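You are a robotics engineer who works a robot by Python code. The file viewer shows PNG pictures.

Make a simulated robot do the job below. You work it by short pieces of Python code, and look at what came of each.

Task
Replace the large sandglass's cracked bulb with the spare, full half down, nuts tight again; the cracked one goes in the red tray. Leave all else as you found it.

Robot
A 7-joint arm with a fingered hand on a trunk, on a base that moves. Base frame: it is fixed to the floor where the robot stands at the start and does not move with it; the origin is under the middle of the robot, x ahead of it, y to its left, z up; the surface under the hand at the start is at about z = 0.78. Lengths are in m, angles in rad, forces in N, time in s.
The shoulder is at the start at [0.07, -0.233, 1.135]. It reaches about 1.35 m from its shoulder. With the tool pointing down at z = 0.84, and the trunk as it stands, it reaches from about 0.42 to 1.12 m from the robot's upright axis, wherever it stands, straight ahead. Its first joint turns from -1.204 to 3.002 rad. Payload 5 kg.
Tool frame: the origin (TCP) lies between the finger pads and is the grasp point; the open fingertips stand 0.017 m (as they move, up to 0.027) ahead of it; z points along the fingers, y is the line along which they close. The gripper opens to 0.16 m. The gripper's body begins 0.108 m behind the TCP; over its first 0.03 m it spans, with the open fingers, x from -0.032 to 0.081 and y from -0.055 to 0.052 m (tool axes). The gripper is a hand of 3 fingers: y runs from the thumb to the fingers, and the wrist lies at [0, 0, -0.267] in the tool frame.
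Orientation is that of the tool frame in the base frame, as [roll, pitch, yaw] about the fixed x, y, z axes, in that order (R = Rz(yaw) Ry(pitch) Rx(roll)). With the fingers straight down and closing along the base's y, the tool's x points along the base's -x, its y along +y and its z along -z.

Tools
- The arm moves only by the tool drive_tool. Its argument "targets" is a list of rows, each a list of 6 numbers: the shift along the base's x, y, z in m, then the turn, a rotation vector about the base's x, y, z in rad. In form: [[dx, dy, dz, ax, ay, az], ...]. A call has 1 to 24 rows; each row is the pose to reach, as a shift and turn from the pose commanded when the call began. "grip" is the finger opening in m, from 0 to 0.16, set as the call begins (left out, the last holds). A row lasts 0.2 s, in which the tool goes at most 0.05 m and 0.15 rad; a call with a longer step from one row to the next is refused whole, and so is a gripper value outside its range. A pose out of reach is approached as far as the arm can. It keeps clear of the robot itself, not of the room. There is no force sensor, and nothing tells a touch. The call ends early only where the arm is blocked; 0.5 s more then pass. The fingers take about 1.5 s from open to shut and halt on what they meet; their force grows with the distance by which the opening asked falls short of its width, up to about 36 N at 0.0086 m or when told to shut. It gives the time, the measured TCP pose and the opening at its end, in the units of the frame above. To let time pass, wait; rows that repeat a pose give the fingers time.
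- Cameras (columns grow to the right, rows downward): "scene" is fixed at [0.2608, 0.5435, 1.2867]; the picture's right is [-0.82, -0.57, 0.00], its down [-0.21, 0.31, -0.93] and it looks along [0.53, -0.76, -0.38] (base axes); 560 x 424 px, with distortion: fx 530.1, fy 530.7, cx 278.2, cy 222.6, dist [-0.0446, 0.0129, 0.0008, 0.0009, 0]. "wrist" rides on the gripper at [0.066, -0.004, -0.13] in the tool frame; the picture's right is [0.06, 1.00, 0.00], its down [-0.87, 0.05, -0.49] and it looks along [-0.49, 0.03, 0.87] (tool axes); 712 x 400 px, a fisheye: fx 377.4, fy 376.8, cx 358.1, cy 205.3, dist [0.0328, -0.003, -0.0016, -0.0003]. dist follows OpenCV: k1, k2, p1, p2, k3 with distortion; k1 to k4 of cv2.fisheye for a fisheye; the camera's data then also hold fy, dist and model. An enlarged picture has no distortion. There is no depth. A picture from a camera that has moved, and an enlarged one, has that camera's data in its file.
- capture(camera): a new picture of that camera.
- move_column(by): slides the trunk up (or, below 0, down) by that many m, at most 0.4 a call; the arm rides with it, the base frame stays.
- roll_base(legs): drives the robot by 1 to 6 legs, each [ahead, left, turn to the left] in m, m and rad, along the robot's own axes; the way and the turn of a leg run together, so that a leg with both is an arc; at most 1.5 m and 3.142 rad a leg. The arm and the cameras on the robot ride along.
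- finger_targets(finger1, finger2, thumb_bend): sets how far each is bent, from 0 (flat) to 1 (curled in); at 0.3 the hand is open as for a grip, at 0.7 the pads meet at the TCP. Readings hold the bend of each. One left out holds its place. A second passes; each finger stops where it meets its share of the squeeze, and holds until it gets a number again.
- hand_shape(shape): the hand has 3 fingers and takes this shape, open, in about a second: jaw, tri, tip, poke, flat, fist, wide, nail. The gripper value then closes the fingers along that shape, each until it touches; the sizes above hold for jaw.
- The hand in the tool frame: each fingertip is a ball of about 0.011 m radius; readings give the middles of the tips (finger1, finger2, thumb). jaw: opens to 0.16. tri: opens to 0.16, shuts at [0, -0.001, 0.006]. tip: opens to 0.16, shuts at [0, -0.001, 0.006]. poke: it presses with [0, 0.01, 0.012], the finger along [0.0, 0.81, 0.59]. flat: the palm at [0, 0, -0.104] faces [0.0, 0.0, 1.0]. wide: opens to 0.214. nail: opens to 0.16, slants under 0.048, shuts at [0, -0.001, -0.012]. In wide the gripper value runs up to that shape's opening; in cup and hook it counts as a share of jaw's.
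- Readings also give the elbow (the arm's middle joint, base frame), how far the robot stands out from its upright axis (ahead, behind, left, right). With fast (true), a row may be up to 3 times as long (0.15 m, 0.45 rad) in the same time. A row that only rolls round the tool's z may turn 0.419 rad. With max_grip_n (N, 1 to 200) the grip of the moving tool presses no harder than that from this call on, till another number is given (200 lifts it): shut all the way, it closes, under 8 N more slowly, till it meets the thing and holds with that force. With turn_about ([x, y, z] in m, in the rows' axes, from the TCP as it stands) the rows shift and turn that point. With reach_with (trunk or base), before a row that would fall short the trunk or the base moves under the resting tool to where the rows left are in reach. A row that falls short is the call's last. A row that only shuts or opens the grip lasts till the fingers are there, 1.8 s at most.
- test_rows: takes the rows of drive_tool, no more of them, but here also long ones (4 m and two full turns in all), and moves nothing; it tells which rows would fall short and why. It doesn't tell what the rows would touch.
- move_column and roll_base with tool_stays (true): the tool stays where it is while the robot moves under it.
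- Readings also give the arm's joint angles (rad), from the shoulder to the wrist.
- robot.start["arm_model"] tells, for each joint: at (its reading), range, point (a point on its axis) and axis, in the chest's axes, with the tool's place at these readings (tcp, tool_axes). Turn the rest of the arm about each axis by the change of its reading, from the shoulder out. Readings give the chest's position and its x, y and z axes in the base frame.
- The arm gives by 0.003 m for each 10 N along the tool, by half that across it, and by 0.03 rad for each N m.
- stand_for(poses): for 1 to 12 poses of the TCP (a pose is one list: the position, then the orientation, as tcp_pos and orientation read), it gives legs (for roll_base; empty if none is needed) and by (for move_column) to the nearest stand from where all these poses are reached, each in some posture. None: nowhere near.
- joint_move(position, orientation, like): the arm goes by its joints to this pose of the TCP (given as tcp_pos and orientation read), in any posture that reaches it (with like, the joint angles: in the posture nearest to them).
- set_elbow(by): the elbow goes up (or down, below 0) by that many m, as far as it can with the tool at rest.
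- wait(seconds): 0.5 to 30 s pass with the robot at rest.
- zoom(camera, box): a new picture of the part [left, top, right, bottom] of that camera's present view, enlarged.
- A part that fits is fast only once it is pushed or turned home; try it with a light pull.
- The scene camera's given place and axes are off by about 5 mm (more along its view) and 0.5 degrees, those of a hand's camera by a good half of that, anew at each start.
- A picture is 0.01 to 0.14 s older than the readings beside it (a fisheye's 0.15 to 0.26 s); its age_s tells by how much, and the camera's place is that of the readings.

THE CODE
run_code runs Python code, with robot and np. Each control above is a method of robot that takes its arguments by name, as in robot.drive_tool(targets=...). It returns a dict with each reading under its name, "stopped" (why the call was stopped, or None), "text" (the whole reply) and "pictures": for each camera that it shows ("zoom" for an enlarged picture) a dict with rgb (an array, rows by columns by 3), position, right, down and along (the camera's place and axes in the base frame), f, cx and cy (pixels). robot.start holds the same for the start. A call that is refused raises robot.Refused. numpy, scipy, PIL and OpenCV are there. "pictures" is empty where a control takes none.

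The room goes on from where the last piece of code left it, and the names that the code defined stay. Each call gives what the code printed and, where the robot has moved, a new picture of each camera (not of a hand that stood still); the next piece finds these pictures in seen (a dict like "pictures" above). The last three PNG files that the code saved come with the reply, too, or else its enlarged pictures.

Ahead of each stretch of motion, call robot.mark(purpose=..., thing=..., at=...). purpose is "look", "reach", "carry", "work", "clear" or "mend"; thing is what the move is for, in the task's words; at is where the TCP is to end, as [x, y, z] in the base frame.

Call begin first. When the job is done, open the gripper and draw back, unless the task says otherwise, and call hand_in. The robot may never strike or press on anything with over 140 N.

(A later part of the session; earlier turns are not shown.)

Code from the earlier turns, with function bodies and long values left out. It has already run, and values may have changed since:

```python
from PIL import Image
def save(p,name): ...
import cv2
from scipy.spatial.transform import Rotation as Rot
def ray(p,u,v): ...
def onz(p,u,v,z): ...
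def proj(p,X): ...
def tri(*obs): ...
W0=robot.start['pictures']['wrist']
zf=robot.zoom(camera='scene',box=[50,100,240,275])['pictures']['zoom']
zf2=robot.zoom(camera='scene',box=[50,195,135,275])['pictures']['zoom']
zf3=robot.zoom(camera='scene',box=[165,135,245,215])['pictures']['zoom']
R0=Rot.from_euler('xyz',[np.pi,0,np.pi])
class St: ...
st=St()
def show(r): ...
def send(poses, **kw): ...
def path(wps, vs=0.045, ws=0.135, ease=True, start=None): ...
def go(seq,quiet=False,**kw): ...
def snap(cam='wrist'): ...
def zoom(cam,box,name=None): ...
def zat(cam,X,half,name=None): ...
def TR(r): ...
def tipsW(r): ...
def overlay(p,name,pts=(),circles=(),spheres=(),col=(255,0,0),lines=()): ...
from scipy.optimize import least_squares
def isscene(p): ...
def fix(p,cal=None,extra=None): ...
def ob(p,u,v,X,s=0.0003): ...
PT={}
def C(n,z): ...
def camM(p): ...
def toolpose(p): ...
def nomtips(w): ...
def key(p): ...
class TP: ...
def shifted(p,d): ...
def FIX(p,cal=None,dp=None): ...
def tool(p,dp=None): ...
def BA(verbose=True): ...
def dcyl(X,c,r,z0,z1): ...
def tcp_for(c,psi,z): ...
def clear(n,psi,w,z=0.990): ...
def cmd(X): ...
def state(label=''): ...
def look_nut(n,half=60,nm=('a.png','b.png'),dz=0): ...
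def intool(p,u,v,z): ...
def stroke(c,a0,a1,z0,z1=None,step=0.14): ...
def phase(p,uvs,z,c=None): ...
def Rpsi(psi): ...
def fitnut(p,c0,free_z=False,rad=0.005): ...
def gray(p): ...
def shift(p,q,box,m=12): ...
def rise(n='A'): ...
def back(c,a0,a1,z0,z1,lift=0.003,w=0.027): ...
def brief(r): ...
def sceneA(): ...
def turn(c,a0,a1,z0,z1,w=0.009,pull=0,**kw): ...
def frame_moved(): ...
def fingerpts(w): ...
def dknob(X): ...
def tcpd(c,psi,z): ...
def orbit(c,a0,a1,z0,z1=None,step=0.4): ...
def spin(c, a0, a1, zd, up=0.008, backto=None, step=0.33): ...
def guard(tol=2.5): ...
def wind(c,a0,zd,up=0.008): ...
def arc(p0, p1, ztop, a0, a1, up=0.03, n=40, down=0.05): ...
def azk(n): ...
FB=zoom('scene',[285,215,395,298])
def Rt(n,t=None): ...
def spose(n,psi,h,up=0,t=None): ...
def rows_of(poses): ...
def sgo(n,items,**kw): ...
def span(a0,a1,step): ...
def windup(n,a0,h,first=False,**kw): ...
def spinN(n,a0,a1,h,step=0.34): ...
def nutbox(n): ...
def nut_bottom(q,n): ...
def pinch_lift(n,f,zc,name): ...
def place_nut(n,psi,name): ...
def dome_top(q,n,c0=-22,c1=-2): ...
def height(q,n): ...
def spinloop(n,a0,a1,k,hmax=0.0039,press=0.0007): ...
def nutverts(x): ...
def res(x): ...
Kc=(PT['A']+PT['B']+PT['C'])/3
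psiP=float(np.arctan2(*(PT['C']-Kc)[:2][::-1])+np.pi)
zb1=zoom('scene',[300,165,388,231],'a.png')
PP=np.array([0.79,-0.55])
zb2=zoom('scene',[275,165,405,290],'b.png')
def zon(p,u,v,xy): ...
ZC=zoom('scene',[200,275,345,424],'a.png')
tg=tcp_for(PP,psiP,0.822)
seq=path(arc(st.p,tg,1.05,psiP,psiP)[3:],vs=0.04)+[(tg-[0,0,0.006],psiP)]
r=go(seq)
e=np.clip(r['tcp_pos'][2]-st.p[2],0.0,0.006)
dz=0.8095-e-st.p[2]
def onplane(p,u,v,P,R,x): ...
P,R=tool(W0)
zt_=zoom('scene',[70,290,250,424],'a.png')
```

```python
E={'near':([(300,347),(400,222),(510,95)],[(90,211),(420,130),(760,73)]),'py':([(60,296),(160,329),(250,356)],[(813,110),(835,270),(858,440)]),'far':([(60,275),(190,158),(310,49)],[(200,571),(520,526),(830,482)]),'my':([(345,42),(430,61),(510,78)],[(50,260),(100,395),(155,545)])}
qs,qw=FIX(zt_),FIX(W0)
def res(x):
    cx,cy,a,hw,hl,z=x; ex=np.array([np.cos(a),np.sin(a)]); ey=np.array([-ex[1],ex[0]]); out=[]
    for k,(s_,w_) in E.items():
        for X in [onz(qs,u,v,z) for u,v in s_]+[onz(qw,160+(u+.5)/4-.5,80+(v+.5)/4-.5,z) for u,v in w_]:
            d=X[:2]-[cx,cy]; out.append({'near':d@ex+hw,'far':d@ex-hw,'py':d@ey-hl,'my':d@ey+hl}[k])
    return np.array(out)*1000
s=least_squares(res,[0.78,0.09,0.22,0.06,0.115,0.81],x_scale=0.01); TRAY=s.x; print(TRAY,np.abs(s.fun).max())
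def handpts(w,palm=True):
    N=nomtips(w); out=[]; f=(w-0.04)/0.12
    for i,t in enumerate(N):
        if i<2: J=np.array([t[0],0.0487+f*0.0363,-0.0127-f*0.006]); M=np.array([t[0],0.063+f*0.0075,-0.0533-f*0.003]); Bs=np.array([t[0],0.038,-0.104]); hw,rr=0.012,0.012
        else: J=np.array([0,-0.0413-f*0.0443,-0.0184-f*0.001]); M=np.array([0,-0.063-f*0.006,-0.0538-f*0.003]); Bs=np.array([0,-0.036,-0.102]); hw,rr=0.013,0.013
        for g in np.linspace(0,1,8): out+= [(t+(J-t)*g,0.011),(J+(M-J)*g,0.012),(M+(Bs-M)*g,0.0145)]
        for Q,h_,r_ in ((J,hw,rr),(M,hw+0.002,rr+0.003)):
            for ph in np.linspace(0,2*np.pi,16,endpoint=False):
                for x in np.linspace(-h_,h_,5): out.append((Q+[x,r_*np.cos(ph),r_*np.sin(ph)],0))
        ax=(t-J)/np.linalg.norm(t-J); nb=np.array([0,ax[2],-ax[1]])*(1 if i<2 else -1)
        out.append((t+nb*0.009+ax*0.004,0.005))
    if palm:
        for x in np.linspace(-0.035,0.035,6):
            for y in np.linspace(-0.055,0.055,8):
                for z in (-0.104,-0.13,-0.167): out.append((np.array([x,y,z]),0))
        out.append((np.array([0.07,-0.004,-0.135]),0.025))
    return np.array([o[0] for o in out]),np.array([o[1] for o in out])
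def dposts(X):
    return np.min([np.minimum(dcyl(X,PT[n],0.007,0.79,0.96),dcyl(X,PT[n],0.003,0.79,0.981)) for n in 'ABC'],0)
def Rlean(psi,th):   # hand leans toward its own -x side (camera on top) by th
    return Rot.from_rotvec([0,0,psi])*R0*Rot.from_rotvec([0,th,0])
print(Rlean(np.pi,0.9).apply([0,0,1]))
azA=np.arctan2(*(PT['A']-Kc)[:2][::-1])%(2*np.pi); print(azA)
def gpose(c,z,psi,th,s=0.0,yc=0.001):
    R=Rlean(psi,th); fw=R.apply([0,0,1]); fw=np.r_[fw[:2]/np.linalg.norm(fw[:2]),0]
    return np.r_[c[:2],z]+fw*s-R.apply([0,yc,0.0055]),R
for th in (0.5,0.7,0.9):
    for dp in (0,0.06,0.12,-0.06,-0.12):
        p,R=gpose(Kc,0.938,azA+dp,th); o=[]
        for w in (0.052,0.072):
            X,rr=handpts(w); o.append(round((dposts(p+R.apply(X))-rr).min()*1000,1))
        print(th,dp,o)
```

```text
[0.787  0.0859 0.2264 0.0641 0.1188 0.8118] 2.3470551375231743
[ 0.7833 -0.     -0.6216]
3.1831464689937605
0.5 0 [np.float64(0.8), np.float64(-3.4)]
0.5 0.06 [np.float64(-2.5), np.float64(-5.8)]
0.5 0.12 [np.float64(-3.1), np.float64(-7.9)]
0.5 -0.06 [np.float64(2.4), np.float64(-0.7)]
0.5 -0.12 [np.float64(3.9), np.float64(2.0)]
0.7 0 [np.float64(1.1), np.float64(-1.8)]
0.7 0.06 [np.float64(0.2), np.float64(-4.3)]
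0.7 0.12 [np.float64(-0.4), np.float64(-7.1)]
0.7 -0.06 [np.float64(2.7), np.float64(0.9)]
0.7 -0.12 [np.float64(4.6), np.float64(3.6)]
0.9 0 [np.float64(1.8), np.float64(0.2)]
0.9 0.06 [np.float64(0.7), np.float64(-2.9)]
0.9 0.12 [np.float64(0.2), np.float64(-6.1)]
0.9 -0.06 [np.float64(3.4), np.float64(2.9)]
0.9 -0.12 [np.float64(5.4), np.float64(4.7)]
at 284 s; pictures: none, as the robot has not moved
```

```python
Xo,ro=handpts(0.070); Xc,rc=handpts(0.052)
best=[]
for th in (0.7,0.8,0.9,1.0):
  for dp in np.arange(-0.24,0.01,0.03):
    for s_ in (0,-0.002,-0.004):
        p,R=gpose(Kc,0.938,azA+dp,th,s_); ax=R.apply([0,0,1])
        o=min((dposts(p-ax*b+R.apply(Xo))-ro).min() for b in (0,0.01,0.02,0.035,0.05,0.07))
        c=min((dposts(p+[0,0,b]+R.apply(Xc))-rc).min() for b in (0,0.01,0.02,0.04,0.06))
        v=min((dposts(p+[0,0,b]+R.apply(Xo))-ro).min() for b in (0,0.01,0.02,0.04,0.06))
        best.append((round(min(o,c)*1000,1),th,round(dp,2),s_,round(o*1000,1),round(c*1000,1),round(v*1000,1)))
for th in (0.7,0.8,0.9,1.0): print(sorted([b for b in best if b[1]==th],reverse=True)[:3], max(b for b in best if b[1]==th and b[3]==-0.002))
ex=np.array([np.cos(TRAY[2]),np.sin(TRAY[2]),0]); ey=np.array([-ex[1],ex[0],0]); TC=np.r_[TRAY[:2],0]
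def dtray(X):
    a=np.abs((X-TC)@ex); b=np.abs((X-TC)@ey); inside=np.minimum(TRAY[3]-0.001-a,TRAY[4]-0.001-b)
    dwall=np.hypot(np.maximum(np.abs(inside)-0.0015,0),np.maximum(X[:,2]-TRAY[5],0)); return np.minimum(dwall,X[:,2]-0.783)
psiL=TRAY[2]+np.pi/2   # bulb's top toward -y
for th in (0.7,0.8,0.9,1.0):
    R=Rlean(psiL,th-np.pi/2)
    for off in (0,0.004,0.008):
        G=TC-ey*0.054+ex*off+[0,0,0.813]; p=G-R.apply([0,0.001,0.0055])
        print(th,off,[round((dtray(p+R.apply(X))-r_).min()*1000,1) for X,r_ in ((Xc,rc),handpts(0.064),(Xo,ro))])
print(R.apply([0,0,1]),R.apply([0,1,0]))
```

```text
[(np.float64(7.6), 0.7, np.float64(-0.12), -0.004, np.float64(7.6), np.float64(8.5), np.float64(7.6)), (np.float64(7.3), 0.7, np.float64(-0.15), -0.004, np.float64(7.3), np.float64(9.5), np.float64(7.3)), (np.float64(6.3), 0.7, np.float64(-0.09), -0.004, np.float64(6.3), np.float64(7.4), np.float64(6.3))] (np.float64(5.6), 0.7, np.float64(-0.12), -0.002, np.float64(5.6), np.float64(6.5), np.float64(5.6))
[(np.float64(8.6), 0.8, np.float64(-0.12), -0.004, np.float64(8.6), np.float64(8.8), np.float64(8.6)), (np.float64(7.3), 0.8, np.float64(-0.15), -0.004, np.float64(7.3), np.float64(9.1), np.float64(7.3)), (np.float64(7.2), 0.8, np.float64(-0.09), -0.004, np.float64(7.2), np.float64(7.7), np.float64(7.2))] (np.float64(6.6), 0.8, np.float64(-0.12), -0.002, np.float64(6.6), np.float64(6.8), np.float64(6.6))
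[(np.float64(8.8), 0.9, np.float64(-0.12), -0.004, np.float64(8.8), np.float64(9.3), np.float64(8.8)), (np.float64(8.2), 0.9, np.float64(-0.09), -0.004, np.float64(8.3), np.float64(8.2), np.float64(8.3)), (np.float64(7.4), 0.9, np.float64(-0.15), -0.004, np.float64(7.4), np.float64(8.7), np.float64(7.4))] (np.float64(6.8), 0.9, np.float64(-0.12), -0.002, np.float64(6.8), np.float64(7.3), np.float64(6.8))
[(np.float64(8.9), 1.0, np.float64(-0.09), -0.004, np.float64(9.3), np.float64(8.9), np.float64(9.3)), (np.float64(8.8), 1.0, np.float64(-0.12), -0.004, np.float64(8.8), np.float64(9.7), np.float64(8.8)), (np.float64(7.8), 1.0, np.float64(-0.06), -0.004, np.float64(7.8), np.float64(7.8), np.float64(7.8))] (np.float64(6.9), 1.0, np.float64(-0.09), -0.002, np.float64(7.4), np.float64(6.9), np.float64(7.4))
0.7 0 [np.float64(-1.8), np.float64(-5.0), np.float64(-6.7)]
0.7 0.004 [np.float64(1.8), np.float64(-1.2), np.float64(-3.3)]
0.7 0.008 [np.float64(0.8), np.float64(-4.1), np.float64(-5.2)]
0.8 0 [np.float64(-0.9), np.float64(-3.9), np.float64(-5.2)]
0.8 0.004 [np.float64(2.2), np.float64(-0.4), np.float64(-3.3)]
0.8 0.008 [np.float64(2.0), np.float64(-4.1), np.float64(-5.2)]
0.9 0 [np.float64(0.0), np.float64(-2.3), np.float64(-3.3)]
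0.9 0.004 [np.float64(2.2), np.float64(-0.1), np.float64(-3.3)]
0.9 0.008 [np.float64(2.3), np.float64(-4.1), np.float64(-5.2)]
1.0 0 [np.float64(0.0), np.float64(-0.5), np.float64(-1.6)]
1.0 0.004 [np.float64(3.1), np.float64(-0.1), np.float64(-3.3)]
1.0 0.008 [np.float64(2.3), np.float64(-4.1), np.float64(-5.2)]
[-0.1213  0.5265 -0.8415] [-0.9745 -0.2245  0.    ]
at 284 s; pictures: none, as the robot has not moved
```

```python
TH=0.95; psiG=azA-0.11; SG=-0.004
pG,RG=gpose(Kc,0.935,psiG,TH,SG)
bG=RG.inv().apply(np.r_[Kc[:2],0.935]-pG); print('bulb axis point in tool',bG)
RL=Rlean(psiL,TH-np.pi/2)
for z in (0.812,0.815,0.818):
    for off in (0.002,0.004,0.006):
        G=TC-ey*0.05+ex*off+[0,0,z]; p=G-RL.apply(bG)
        print(z,off,[round((dtray(p+RL.apply(X))-r_).min()*1000,1) for X,r_ in (handpts(0.05),handpts(0.06),handpts(0.066))])
pL=TC-ey*0.05+ex*0.004+[0,0,0.815]-RL.apply(bG)
ax=RG.apply([0,0,1])
way=[(np.r_[PP,0.95],Rpsi(psiP)),(np.array([0.74,-0.45,1.08]),Rlean(2.6,0.4)),(pG-ax*0.11,RG),(pG,RG),(pG+[0,0,0.2],RG),(np.array([0.78,-0.12,1.1]),Rlean(2.4,0.2)),(pL+[0,0,0.12],RL),(pL,RL)]
print(robot.test_rows(targets=rows_of(way))['text'])
```

```text
bulb axis point in tool [0.0023 0.001  0.0088]
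0.812 0.002 [np.float64(1.7), np.float64(0.3), np.float64(0.0)]
0.812 0.004 [np.float64(3.7), np.float64(0.8), np.float64(-1.2)]
0.812 0.006 [np.float64(5.3), np.float64(-0.0), np.float64(-3.2)]
0.815 0.002 [np.float64(3.4), np.float64(1.3), np.float64(0.4)]
0.815 0.004 [np.float64(4.8), np.float64(2.4), np.float64(-0.4)]
0.815 0.006 [np.float64(5.5), np.float64(0.6), np.float64(-1.8)]
0.818 0.002 [np.float64(5.2), np.float64(3.4), np.float64(3.1)]
0.818 0.004 [np.float64(6.9), np.float64(3.9), np.float64(1.8)]
0.818 0.006 [np.float64(6.5), np.float64(2.4), np.float64(0.9)]
would fall short: row 3, 4 (row 3: joint 3, 4 at its end (1 is at the shoulder); short by 0.043 m and 0.157 rad; another posture of the arm reaches the last pose; with reach_with the robot looks for a place from which the rows are in reach)
fingertips at the last pose, as now bent (base frame): [[0.786, 0.024, 0.812], [0.778, 0.047, 0.829], [0.824, 0.044, 0.822]]
at 284 s; pictures: scene, wrist
```

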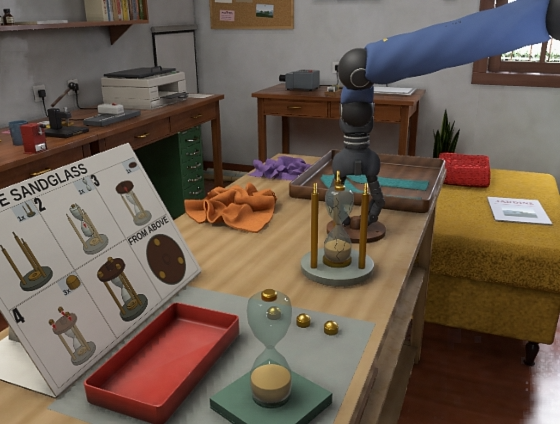

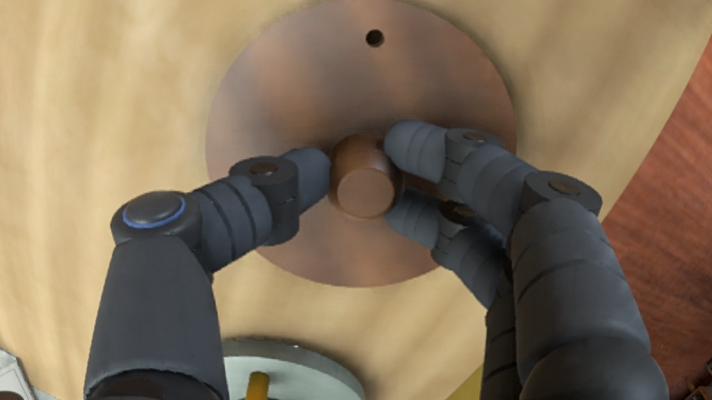

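```python
for TH_ in (0.95,0.85,0.75):
    p_,R_=gpose(Kc,0.935,psiG,TH_,SG); RL_=Rlean(psiL,TH_-np.pi/2)
    way=[(np.r_[PP,0.95],Rpsi(psiP)),(np.array([0.76,-0.45,1.06]),Rlean(2.6,0.4)),(p_+[0,0,0.08],R_),(p_,R_),(p_+[0,0,0.19],R_),(np.array([0.78,-0.12,1.1]),Rlean(2.4,0.2)),(pL+[0,0,0.12],RL_),(pL,RL_)]
    print(TH_,robot.test_rows(targets=rows_of(way))['text'])
# own arm model for joint margins
AM=robot.start['arm_model']
def fk(q):
    Rr=Rot.identity(); t=np.zeros(3); pts=[]
    for i in range(7):
        P_=np.array(AM['point'][i]); a=np.array(AM['axis'][i]); a/=np.linalg.norm(a); Ri=Rot.from_rotvec(a*(q[i]-AM['at'][i]))
        pts.append(t+Rr.apply(P_)); t=t+Rr.apply(P_-Ri.apply(P_)); Rr=Rr*Ri
    ch=np.array([0.004,-0.004,1.135]); Rt_=Rot.from_matrix(np.array(AM['tool_axes']).T)
    return ch+t+Rr.apply(AM['tcp']),Rr*Rt_,ch+np.array(pts)
print(fk(st.last['joint angles'])[0],st.last['tcp_pos'])
RNG=np.array(AM['range'])
def ik(p,R,q0):
    def res(q):
        a,b,_=fk(q); return np.r_[(a-p)*1000,(b*R.inv()).as_rotvec()*300,(q-q0)*1.0]
    s=least_squares(res,np.clip(q0,RNG[:,0]+1e-3,RNG[:,1]-1e-3),bounds=(RNG[:,0],RNG[:,1])); return s.x,np.abs(s.fun[:6]).max()
q=np.array(st.last['joint angles'])
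for p_,R_ in [(pG+[0,0,0.08],RG),(pG,RG),(pG+[0,0,0.19],RG),(pL+[0,0,0.12],RL),(pL,RL)]:
    q,e=ik(p_,R_,q); print(np.round(q,2),round(e,1),'elbow',fk(q)[2][3],'wrist',fk(q)[2][4])
```

```text
0.95 every row is in reach
fingertips at the last pose, as now bent (base frame): [[0.786, 0.024, 0.812], [0.778, 0.047, 0.829], [0.824, 0.044, 0.822]]
0.85 every row is in reach
fingertips at the last pose, as now bent (base frame): [[0.786, 0.025, 0.811], [0.778, 0.047, 0.831], [0.824, 0.044, 0.822]]
0.75 every row is in reach
fingertips at the last pose, as now bent (base frame): [[0.786, 0.027, 0.81], [0.778, 0.046, 0.832], [0.824, 0.044, 0.823]]
[ 0.7882 -0.5459  0.8248] [0.7906, -0.5469, 0.8128]
[ 2.34  1.08 -2.16  2.43 -1.16 -0.62 -1.84] 0.0 elbow [ 0.2929 -0.7163  1.3252] wrist [ 0.4711 -0.3349  1.2611]
[ 2.19  1.09 -2.22  2.43 -1.04 -0.79 -1.91] 0.0 elbow [ 0.314  -0.7197  1.2864] wrist [ 0.4852 -0.3436  1.1835]
[ 2.5   1.06 -2.07  2.38 -1.26 -0.39 -1.83] 0.0 elbow [ 0.2638 -0.7101  1.3681] wrist [ 0.4523 -0.3283  1.3623]
[ 1.75  0.55 -1.63  1.6  -1.08  0.55 -0.57] 0.0 elbow [ 0.5592 -0.4979  1.2239] wrist [ 0.8042 -0.15    1.2412]
[ 1.62  0.55 -1.69  1.6  -0.99  0.45 -0.63] 0.0 elbow [ 0.5665 -0.4978  1.1602] wrist [ 0.8131 -0.1526  1.1234]
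at 284 s; pictures: scene, wrist
```

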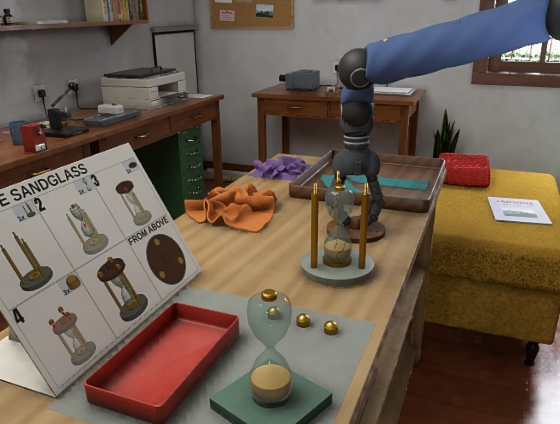

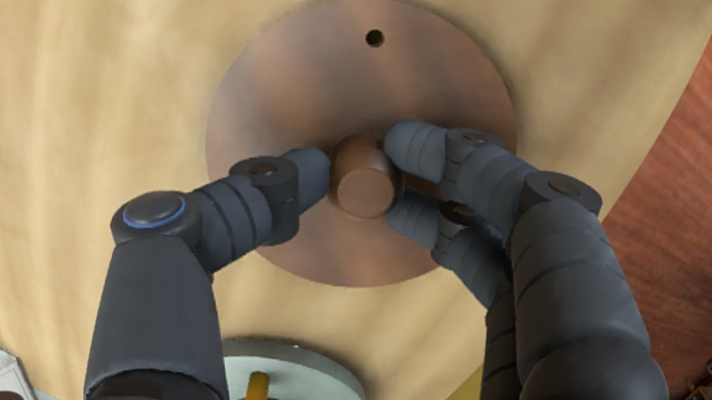

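```python
from scipy.spatial.transform import Slerp
from scipy.interpolate import BSpline
def path6(wps,vs=0.045,ws=0.135,ease=True,start=None,rnd=True):
    W=[start or (st.p,st.R)]+list(wps); P=np.array([w[0] for w in W],float); Rs=Rot.concatenate([w[1] for w in W])
    c=np.maximum(np.linalg.norm(np.diff(P,axis=0),axis=1)/vs,[(Rs[i+1]*Rs[i].inv()).magnitude()/ws for i in range(len(W)-1)])+1e-9
    s=np.r_[0,np.cumsum(c)]; T=s[-1]
    if ease and T>2: n=int(np.ceil(T+1)); w=np.ones(n); w[0]=w[-1]=0.5
    else: w=np.ones(int(np.ceil(T)))
    t=np.minimum(np.cumsum(w)/w.sum()*T,T); sl=Slerp(s,Rs); out=[]
    for x in t:
        h=min(0.8,x,T-x) if rnd else 0; xs=np.clip(np.linspace(x-h,x+h,5),0,T)
        out.append((np.array([np.interp(xs,s,P[:,k]).mean() for k in range(3)]),sl(xs).mean()))
    return out
def minclear(poses,w,extra=None):
    X,rr=handpts(w); return round(min((dposts(p+R.apply(X))-rr).min() for p,R in poses)*1000,1)
TH=0.87
pG,RG=gpose(Kc,0.935,psiG,TH,SG); ERR=np.array([-0.001,0.0018,0.002])
robot.mark(purpose='clear',thing='top plate',at=[*map(float,PP),0.9])
r=send([(st.p+[0,0,0.002],st.R),(st.p+[0,0,0.003],st.R)],grip=0.045); brief(r)
robot.mark(purpose='reach',thing='cracked bulb',at=list(map(float,pG)))
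r=send([(st.p+[0,0,0.015],st.R),(st.p+[0,0,0.05],st.R)])
ps=path6([(np.r_[PP+[0,0.005],0.96],Rlean(2.3,0.1)),(np.array([0.77,-0.50,1.06]),Rlean(2.7,0.5)),(pG-ERR+[0,-0.01,0.115],RG),(pG-ERR+[0,0,0.075],RG)]); ps.append(ps[-1])
print(len(ps),minclear(ps,0.07))
r=send(ps,grip=0.07); show(r); guard()
VB=state(); zb_=zat('wrist',C(Kc,0.95),130,'a.png'); zs_=zoom('scene',[290,130,420,228],'b.png')
```

```text
t 285.3 err [-0.8  1.1  1. ] w 0.0379 tips y [0.0267, 0.029, -0.0292] z [0.0054, 0.0058, 0.0043] 
14 25.0
t 289.4 tcp [0.7191, -0.3369, 1.0147] err mm [-2.1  2.3  3.2] rot err [-0.     0.     0.002] psi 2.131 w 0.0696 stop None
   j [2.402, 1.045, -2.196, 2.417, -1.169, -0.51, -1.813] tips [[0.015, 0.045, 0.0061], [-0.0152, 0.0442, 0.0062], [-0.0003, -0.0466, 0.0039]]
frame [0.04 0.02 0.99] 
 pose [ 0.7175 -0.3367  1.0144] err mm [-3.7  2.5  2.8] rot [-0.0014 -0.0027  0.0016]
at 289 s; pictures: scene, wrist, a.png, b.png
```

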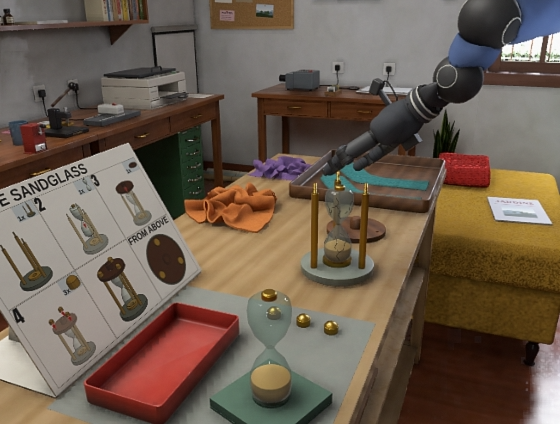

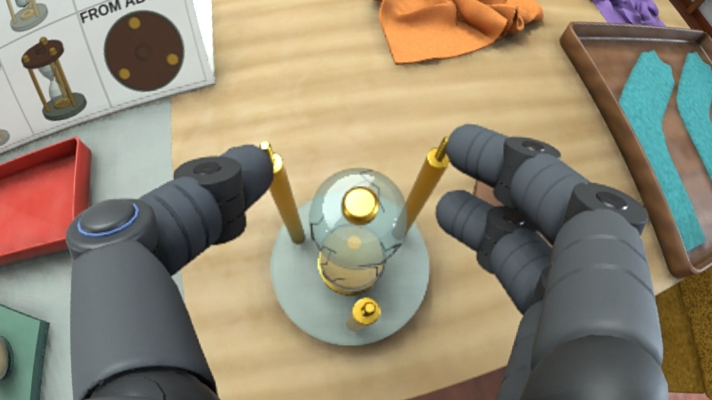

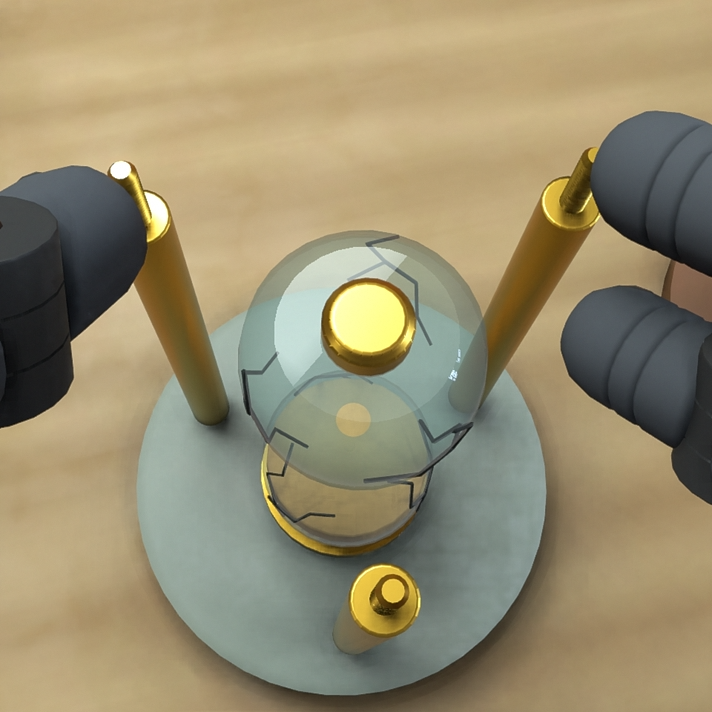

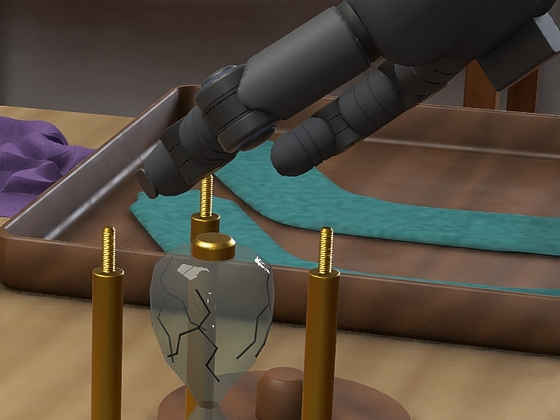

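```python
qf=FIX(zb_); Xs=onz(qf,368,316,0.966); XA=onz(qf,393,590,0.981); XB=onz(qf,121,169,0.981); XC=onz(qf,569,203,0.96)
print(Xs,XA,XB,XC,(XA+XB+XC)/3); print(Kc,PT['A'],PT['B'],PT['C'])
P,R=tool(zb_); eNow=P-st.p
cB=0.5*(Xs+(XA+XB+XC)/3); 
pG,RG=gpose(cB,0.935,psiG,TH,SG); pc=pG-np.r_[eNow[:2],0.0025]; print(pc-st.p)
ps=[(np.r_[pc[:2],z],RG) for z in (1.0,0.98,0.96,0.945,pc[2],pc[2])]
r=send(ps); brief(r); guard()
VB2=state(); zb2_=zat('wrist',C(Kc,0.935),150,'a.png'); zs_=zoom('scene',[290,150,420,248],'b.png')
```

```text
[ 0.7276 -0.3399  0.966 ] [ 0.6713 -0.3419  0.981 ] [ 0.7538 -0.2905  0.981 ] [ 0.7569 -0.3867  0.96  ] [ 0.7273 -0.3397  0.974 ]
[ 0.7283 -0.339   0.9874] [ 0.6724 -0.3413  0.9871] [ 0.7544 -0.2892  0.9876] [ 0.7581 -0.3864  0.9875]
[ 0.0019 -0.0016 -0.0755]
  t 290.8 err [-1.5  1.4  0.8] w 0.0696 tips y [0.045, 0.0442, -0.0466] z [0.0061, 0.0062, 0.0039] 
frame [0.05 0.02 0.99] 
 pose [ 0.7234 -0.3387  0.9367] err mm [0.4 2.1 0.6] rot [0.0006 0.0005 0.0008]
at 291 s; pictures: scene, wrist, a.png, b.png
```

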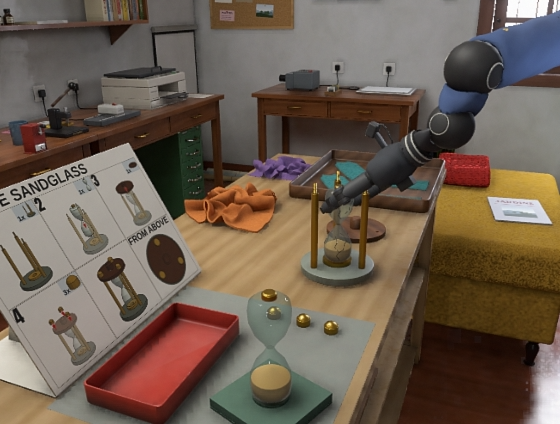

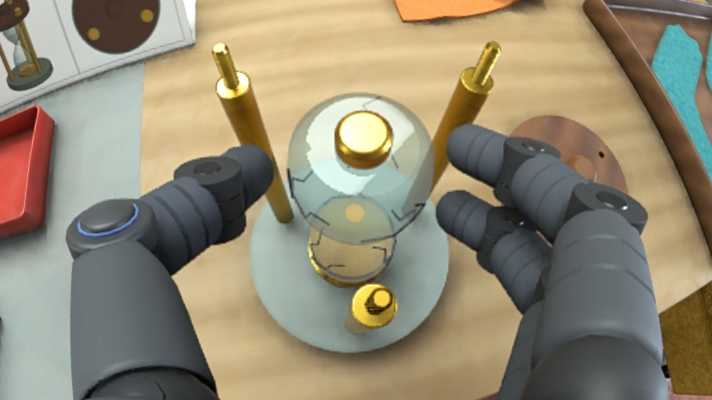

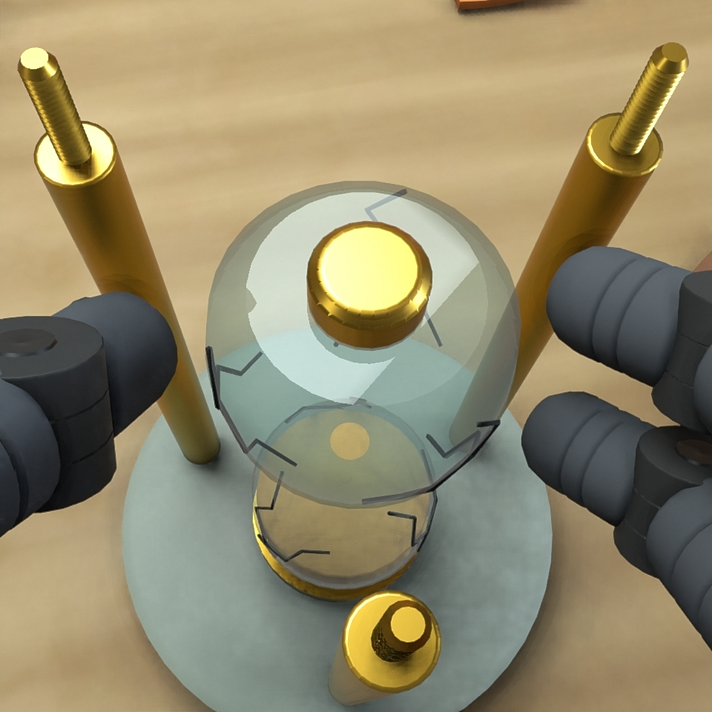

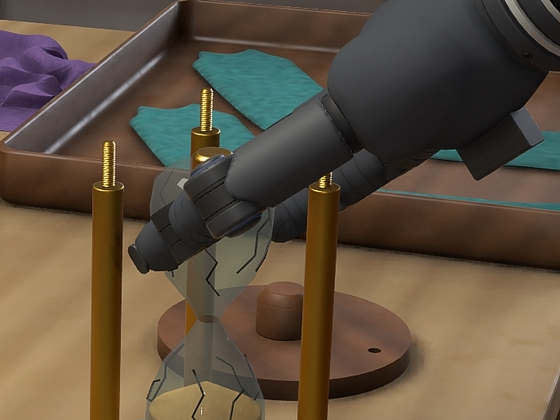

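```python
qf=FIX(zb2_); P,R=tool(zb2_)
obsT={'A':(408,624),'B':(34,57),'C':(671,53)}; XT={n:onz(qf,*uv,0.981) for n,uv in obsT.items()}; Xs=onz(qf,369,265,0.966)
print(XT,Xs,np.mean(list(XT.values()),0),[np.linalg.norm(XT[a]-XT[b]) for a,b in ('AB','BC','CA')])
print('bulb axis in tool',R.inv().apply(np.r_[Xs[:2],0.935]-P),'want',RG.inv().apply(np.r_[cB[:2],0.935]-pG))
FRAME_GRIP=(st.p.copy(),st.R)
r=send([(st.p.copy(),st.R)],grip=0.04,max_grip_n=20); brief(r); guard()
w0=zoom('wrist',[210,30,510,370])
robot.mark(purpose='carry',thing='cracked bulb',at=list(map(float,st.p+[0,0,0.2])))
p=st.p.copy(); r=send([(p+[0,0,d],RG) for d in (0.004,0.010,0.02,0.03)]); brief(r); guard()
w1=zoom('wrist',[210,30,510,370]); Image.fromarray(np.hstack([w0['rgb'],w1['rgb']])).save('a.png')
zoom('scene',[275,165,405,290],'b.png');
```

```text
{'A': array([ 0.6733, -0.3408,  0.981 ]), 'B': array([ 0.7552, -0.2899,  0.981 ]), 'C': array([ 0.7576, -0.3855,  0.981 ])} [ 0.7294 -0.3391  0.966 ] [ 0.7287 -0.3388  0.981 ] [np.float64(0.09647316920152614), np.float64(0.09557826785589478), np.float64(0.09544428680138788)]
bulb axis in tool [0.0026 0.     0.0057] want [0.0026 0.001  0.0086]
  t 292.0 err [-1.2  1.4  0.7] w 0.0507 tips y [0.0365, 0.0352, -0.0356] z [0.0061, 0.0052, 0.0044] 
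frame [ 0.09 -0.07  0.99] 
  t 293.2 err [-0.8  1.   2.2] w 0.0507 tips y [0.0365, 0.0342, -0.0356] z [0.0061, 0.0065, 0.0044] 
frame [0.03 0.04 0.92] MOVED
at 293 s; pictures: scene, wrist, a.png, b.png
```

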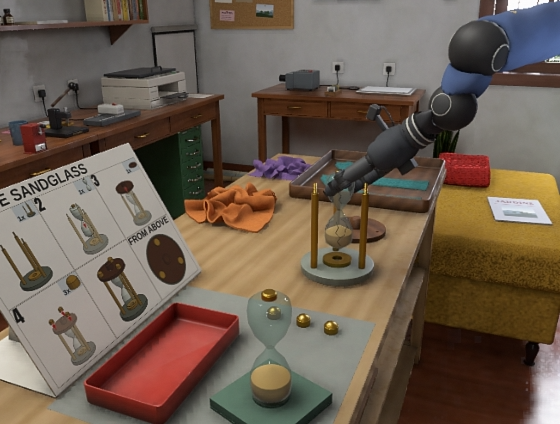

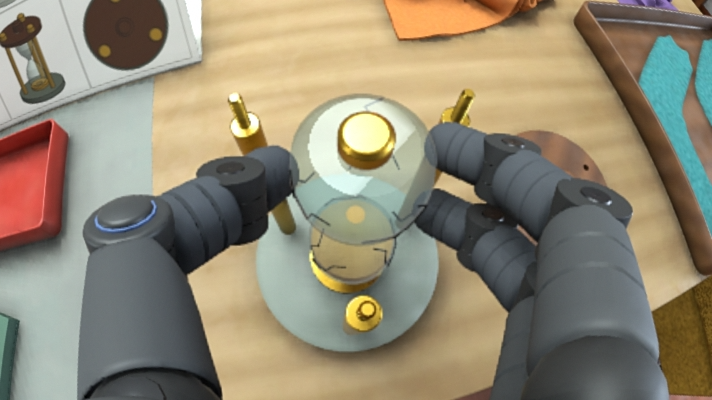

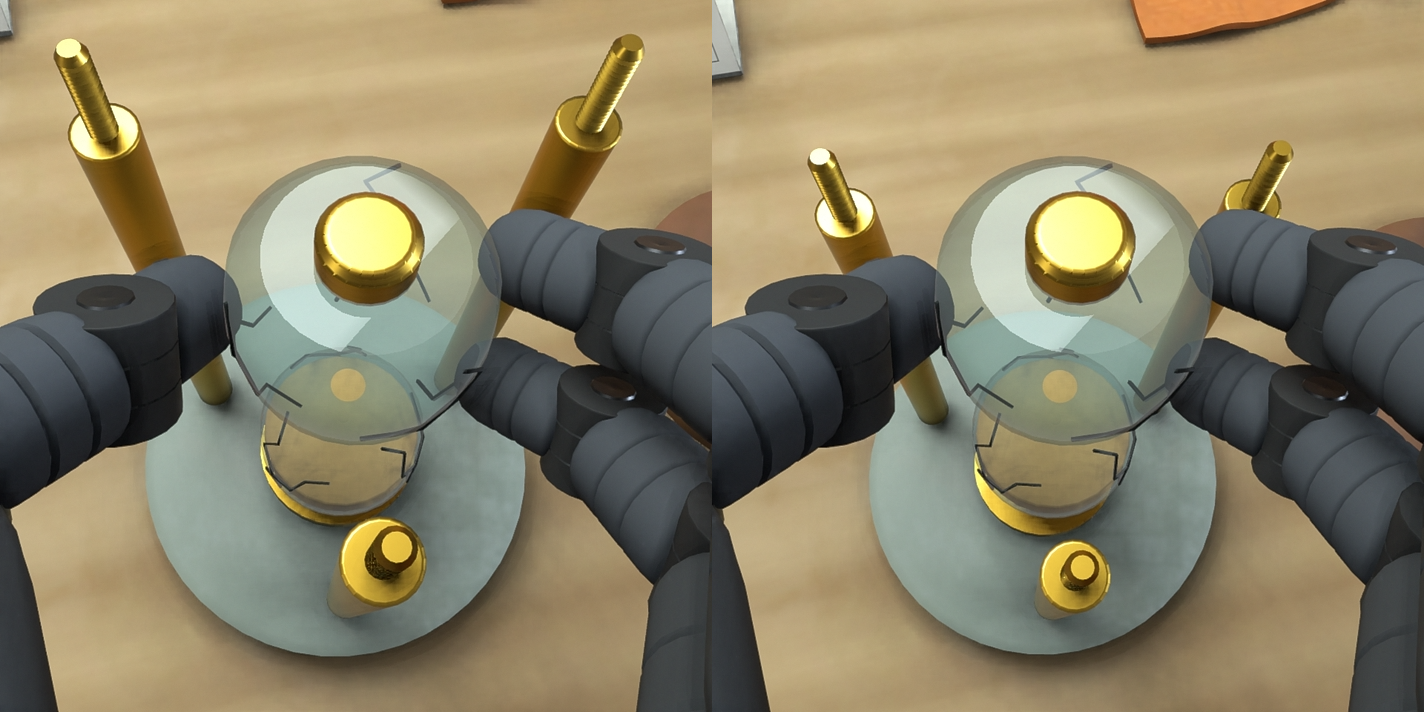

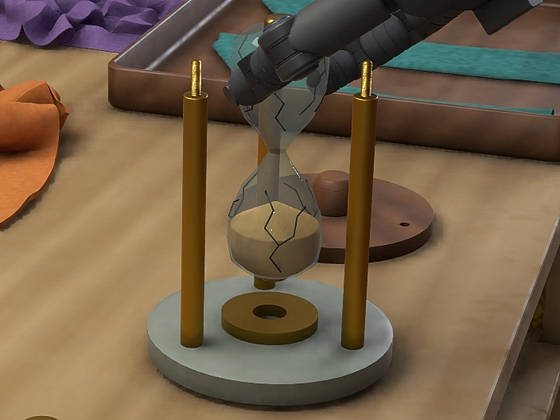

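```python
zk_=zoom('scene',[312,232,362,270],'a.png')
WREF=dict(w0=w0,w1=w1,zk=zk_)
def frame_moved():
    q=zoom('scene',[285,215,395,298]); return shift(FB,q,(70,255,470,375),25)
FB=zoom('scene',[285,215,395,298]); FM0=np.zeros(3)
```

```text
at 293 s; pictures: a.png
```

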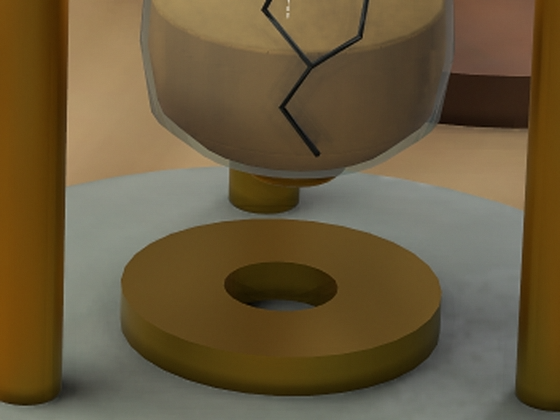

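```python
bT=np.array([0.0026,0.001,0.0060]); upT=RG.inv().apply([0,0,1])  # grip point on the bulb's axis and its up direction, tool frame
def bulbpts():
    prof=[(0.031,0.009),(0.02,0.014),(0.005,0.028),(-0.005,0.029),(-0.025,0.022),(-0.051,0.006),(-0.08,0.022),(-0.1,0.029),(-0.112,0.026),(-0.128,0.009)]
    return np.array([bT+upT*h for h,_ in prof]),np.array([r for _,r in prof])
RL=Rlean(psiL,TH-np.pi/2)
GL=TC-ey*0.051+ex*0.003+[0,0,0.8165]; pL=GL-RL.apply(bT)
p=FRAME_GRIP[0]
robot.mark(purpose='carry',thing='cracked bulb',at=list(map(float,pL)))
ps=path6([(p+[0,0,0.205],RG),(np.array([0.745,-0.23,1.14]),Rlean(2.85,0.65)),(np.array([0.78,-0.06,1.05]),Rlean(2.15,-0.1)),(pL-ERR+[0,0,0.11],Rlean(psiL,-0.6)),(pL-ERR+[0,0,0.04],RL)],vs=0.04,ws=0.12); ps.append(ps[-1])
Xb,rb=bulbpts(); Xh,rh=handpts(0.052)
def dboard(X):
    a=np.array([0.947,-0.171,0.78]);b=np.array([0.858,0.232,0.78]); t=(b-a)/np.linalg.norm(b-a); n=np.cross([0,0,1],t); n=n*np.cos(0.35)+np.array([0,0,np.sin(0.35)]); return (X-a)@n
for i,(p_,R_) in enumerate(ps):
    B_=p_+R_.apply(Xb); H_=p_+R_.apply(Xh)
    print(i,np.round(p_,3),'bottom',np.round(B_[-1],3),'posts',round((dposts(B_)-rb).min(),3),'spare',round(min((dcyl(B_,PT['S'],0.03,0.78,0.96)-rb).min(),(dcyl(H_,PT['S'],0.03,0.78,0.96)-rh).min()),3),'board',round(min((dboard(B_)-rb).min(),(dboard(H_)-rh).min()),3))
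print(robot.test_rows(targets=rows_of(ps[::2]))['text'])
```

```text
0 [ 0.723 -0.341  0.986] bottom [ 0.729 -0.342  0.856] posts 0.017 spare 0.313 board 0.24
1 [ 0.723 -0.341  1.025] bottom [ 0.729 -0.342  0.895] posts 0.017 spare 0.321 board 0.253
2 [ 0.723 -0.341  1.064] bottom [ 0.729 -0.342  0.934] posts 0.017 spare 0.334 board 0.267
3 [ 0.723 -0.341  1.103] bottom [ 0.729 -0.342  0.973] posts 0.024 spare 0.351 board 0.28
4 [ 0.725 -0.331  1.132] bottom [ 0.729 -0.332  1.002] posts 0.033 spare 0.358 board 0.288
5 [ 0.731 -0.301  1.141] bottom [ 0.727 -0.301  1.011] posts 0.027 spare 0.343 board 0.286
6 [ 0.738 -0.263  1.14 ] bottom [ 0.725 -0.26   1.011] posts 0.032 spare 0.307 board 0.278
7 [ 0.745 -0.231  1.137] bottom [ 0.722 -0.223  1.009] posts 0.054 spare 0.272 board 0.27
8 [ 0.75  -0.208  1.128] bottom [ 0.719 -0.192  1.003] posts 0.077 spare 0.243 board 0.264
9 [ 0.754 -0.188  1.118] bottom [ 0.716 -0.163  0.996] posts 0.098 spare 0.216 board 0.257
10 [ 0.758 -0.168  1.107] bottom [ 0.713 -0.134  0.99 ] posts 0.122 spare 0.19 board 0.245
11 [ 0.762 -0.149  1.097] bottom [ 0.712 -0.105  0.985] posts 0.144 spare 0.164 board 0.232
12 [ 0.766 -0.129  1.087] bottom [ 0.712 -0.075  0.981] posts 0.155 spare 0.141 board 0.219
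13 [ 0.77  -0.109  1.076] bottom [ 0.714 -0.046  0.977] posts 0.168 spare 0.12 board 0.205
14 [ 0.774 -0.09   1.066] bottom [ 0.716 -0.017  0.975] posts 0.181 spare 0.102 board 0.188
15 [ 0.778 -0.07   1.055] bottom [0.72  0.012 0.972] posts 0.195 spare 0.089 board 0.172
16 [ 0.782 -0.051  1.038] bottom [0.726 0.04  0.964] posts 0.209 spare 0.081 board 0.155
17 [ 0.787 -0.033  1.016] bottom [0.735 0.068 0.953] posts 0.223 spare 0.082 board 0.138
18 [ 0.791 -0.015  0.993] bottom [0.744 0.094 0.941] posts 0.238 spare 0.09 board 0.122
19 [0.796 0.003 0.97 ] bottom [0.754 0.119 0.93 ] posts 0.253 spare 0.101 board 0.105
20 [0.8   0.02  0.947] bottom [0.765 0.142 0.919] posts 0.27 spare 0.11 board 0.089
21 [0.803 0.031 0.917] bottom [0.772 0.156 0.899] posts 0.28 spare 0.109 board 0.074
22 [0.804 0.033 0.88 ] bottom [0.774 0.16  0.87 ] posts 0.283 spare 0.11 board 0.06
23 [0.804 0.033 0.861] bottom [0.774 0.16  0.854] posts 0.283 spare 0.11 board 0.053
24 [0.804 0.033 0.861] bottom [0.774 0.16  0.854] posts 0.283 spare 0.11 board 0.053
every row is in reach
fingertips at the last pose, as now bent (base frame): [[0.769, 0.019, 0.848], [0.766, 0.042, 0.867], [0.837, 0.046, 0.859]]
at 293 s; pictures: scene, wrist
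```

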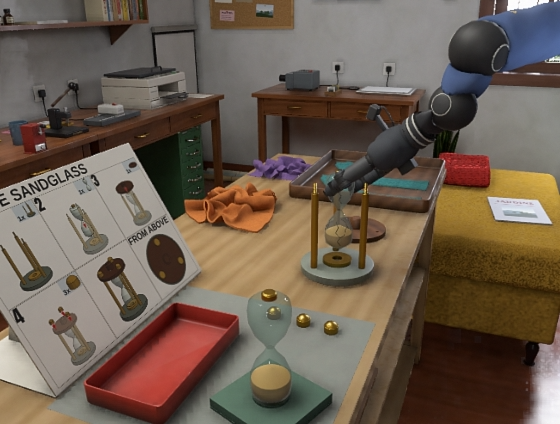

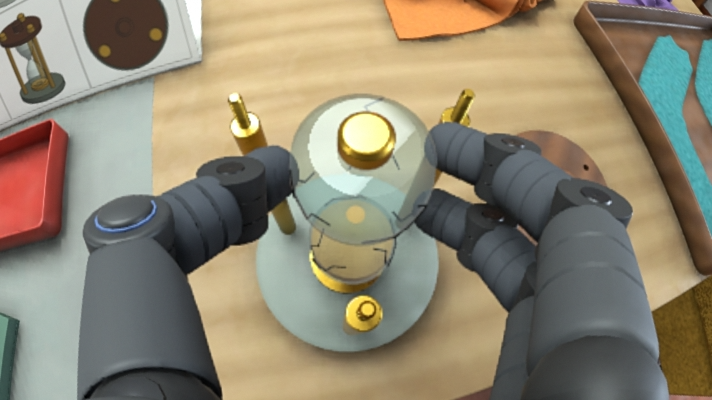

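```python
r=send(ps[:20]+[((ps[19][0]+ps[20][0])/2,Slerp([0,1],Rot.concatenate([ps[19][1],ps[20][1]]))(0.5))]); brief(r); guard()
w2=zoom('wrist',[210,30,510,370]); Image.fromarray(np.hstack([w1['rgb'],w2['rgb']])).save('a.png')
```

```text
t 297.9 err [-0.9  0.5  2.4] w 0.0506 tips y [0.0365, 0.0342, -0.0356] z [0.0061, 0.0065, 0.0044] 
frame [0.   0.07 0.99]
at 298 s; pictures: scene, wrist, a.png
```

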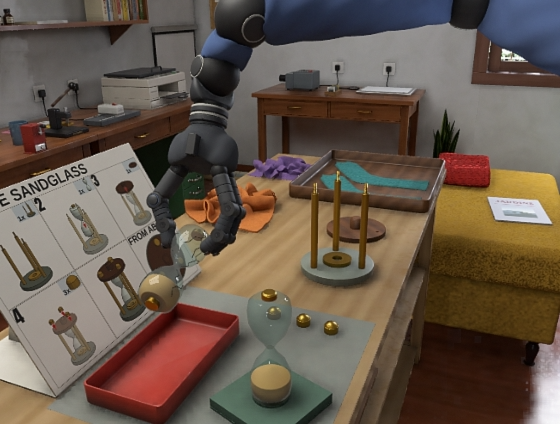

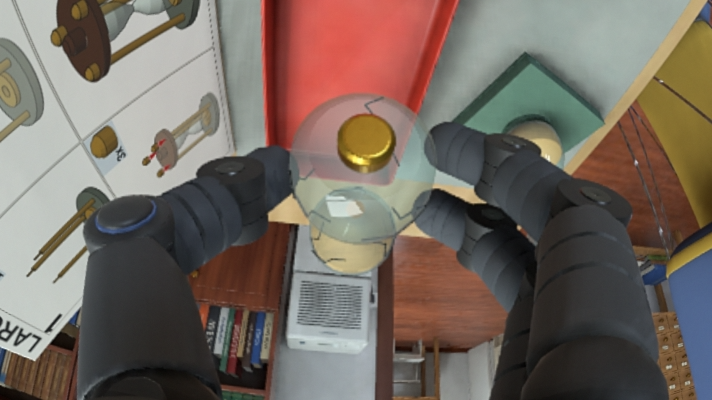

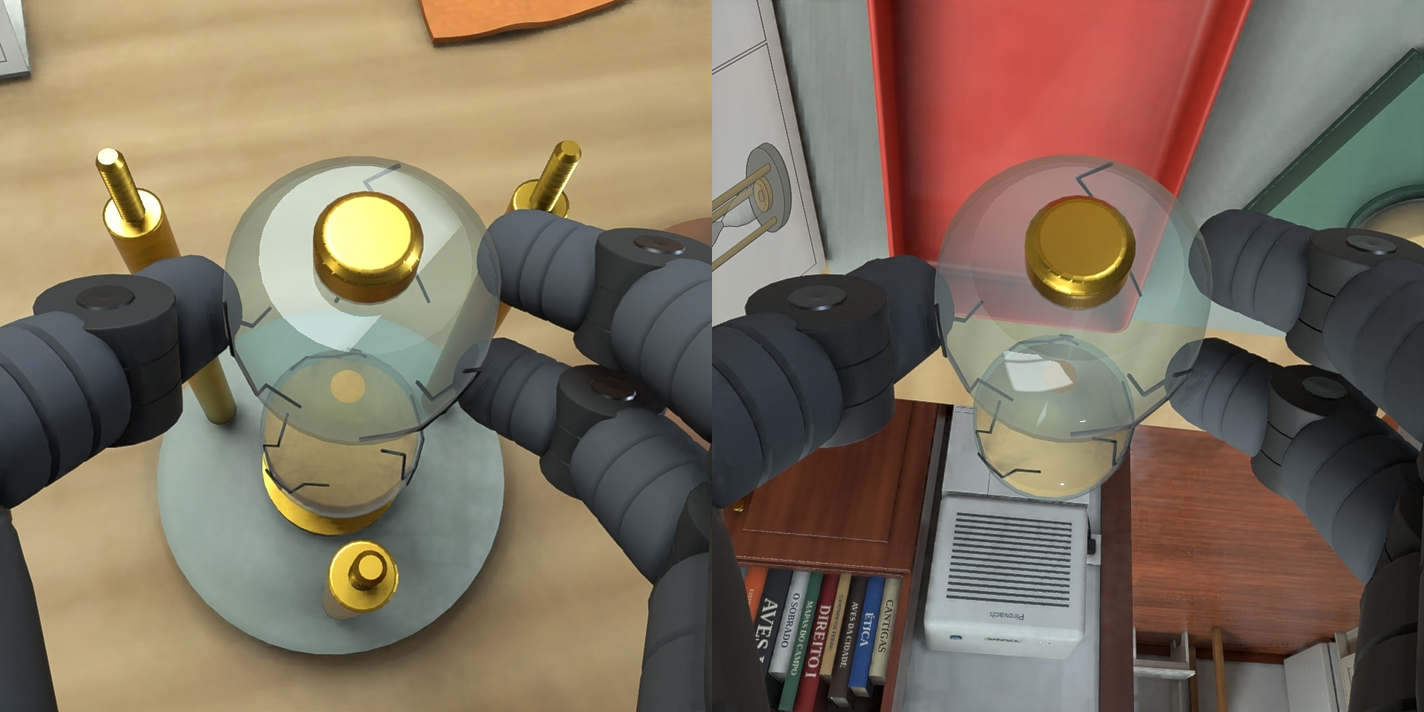

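```python
ps2=path6([(pL-ERR+[0,0,0.09],RL),(pL-ERR+[0,0,0.025],RL)],vs=0.03,ws=0.12); ps2.append(ps2[-1])
r=send(ps2); brief(r)
V=state(); P,R=tool(V)
cor=np.array([TC+a*TRAY[3]*ex+b*TRAY[4]*ey+[0,0,TRAY[5]] for a,b in ((1,1),(1,-1),(-1,-1),(-1,1),(1,1))]); dense=np.concatenate([np.linspace(cor[i],cor[i+1],20) for i in range(4)])
zq=zoom('wrist',[150,0,570,400]); overlay(FIX(zq),'a.png',pts=dense,col=(0,255,0))
zq2=zoom('scene',[70,250,270,424]); overlay(FIX(zq2),'b.png',pts=P+R.apply(Xb),col=(0,255,0))
print((P+R.apply(bT)-TC)@ex,(P+R.apply(bT)-TC)@ey)
```

```text
t 299.5 err [-0.3  3.7  1.8] w 0.0506 tips y [0.0344, 0.0342, -0.0356] z [0.006, 0.0065, 0.0044] 
 pose [0.8045 0.0371 0.8467] err mm [0.6 3.6 1. ] rot [-0.0004  0.0029  0.0042]
0.004978873289632044 -0.04960400920740446
at 300 s; pictures: scene, wrist, a.png, b.png
```

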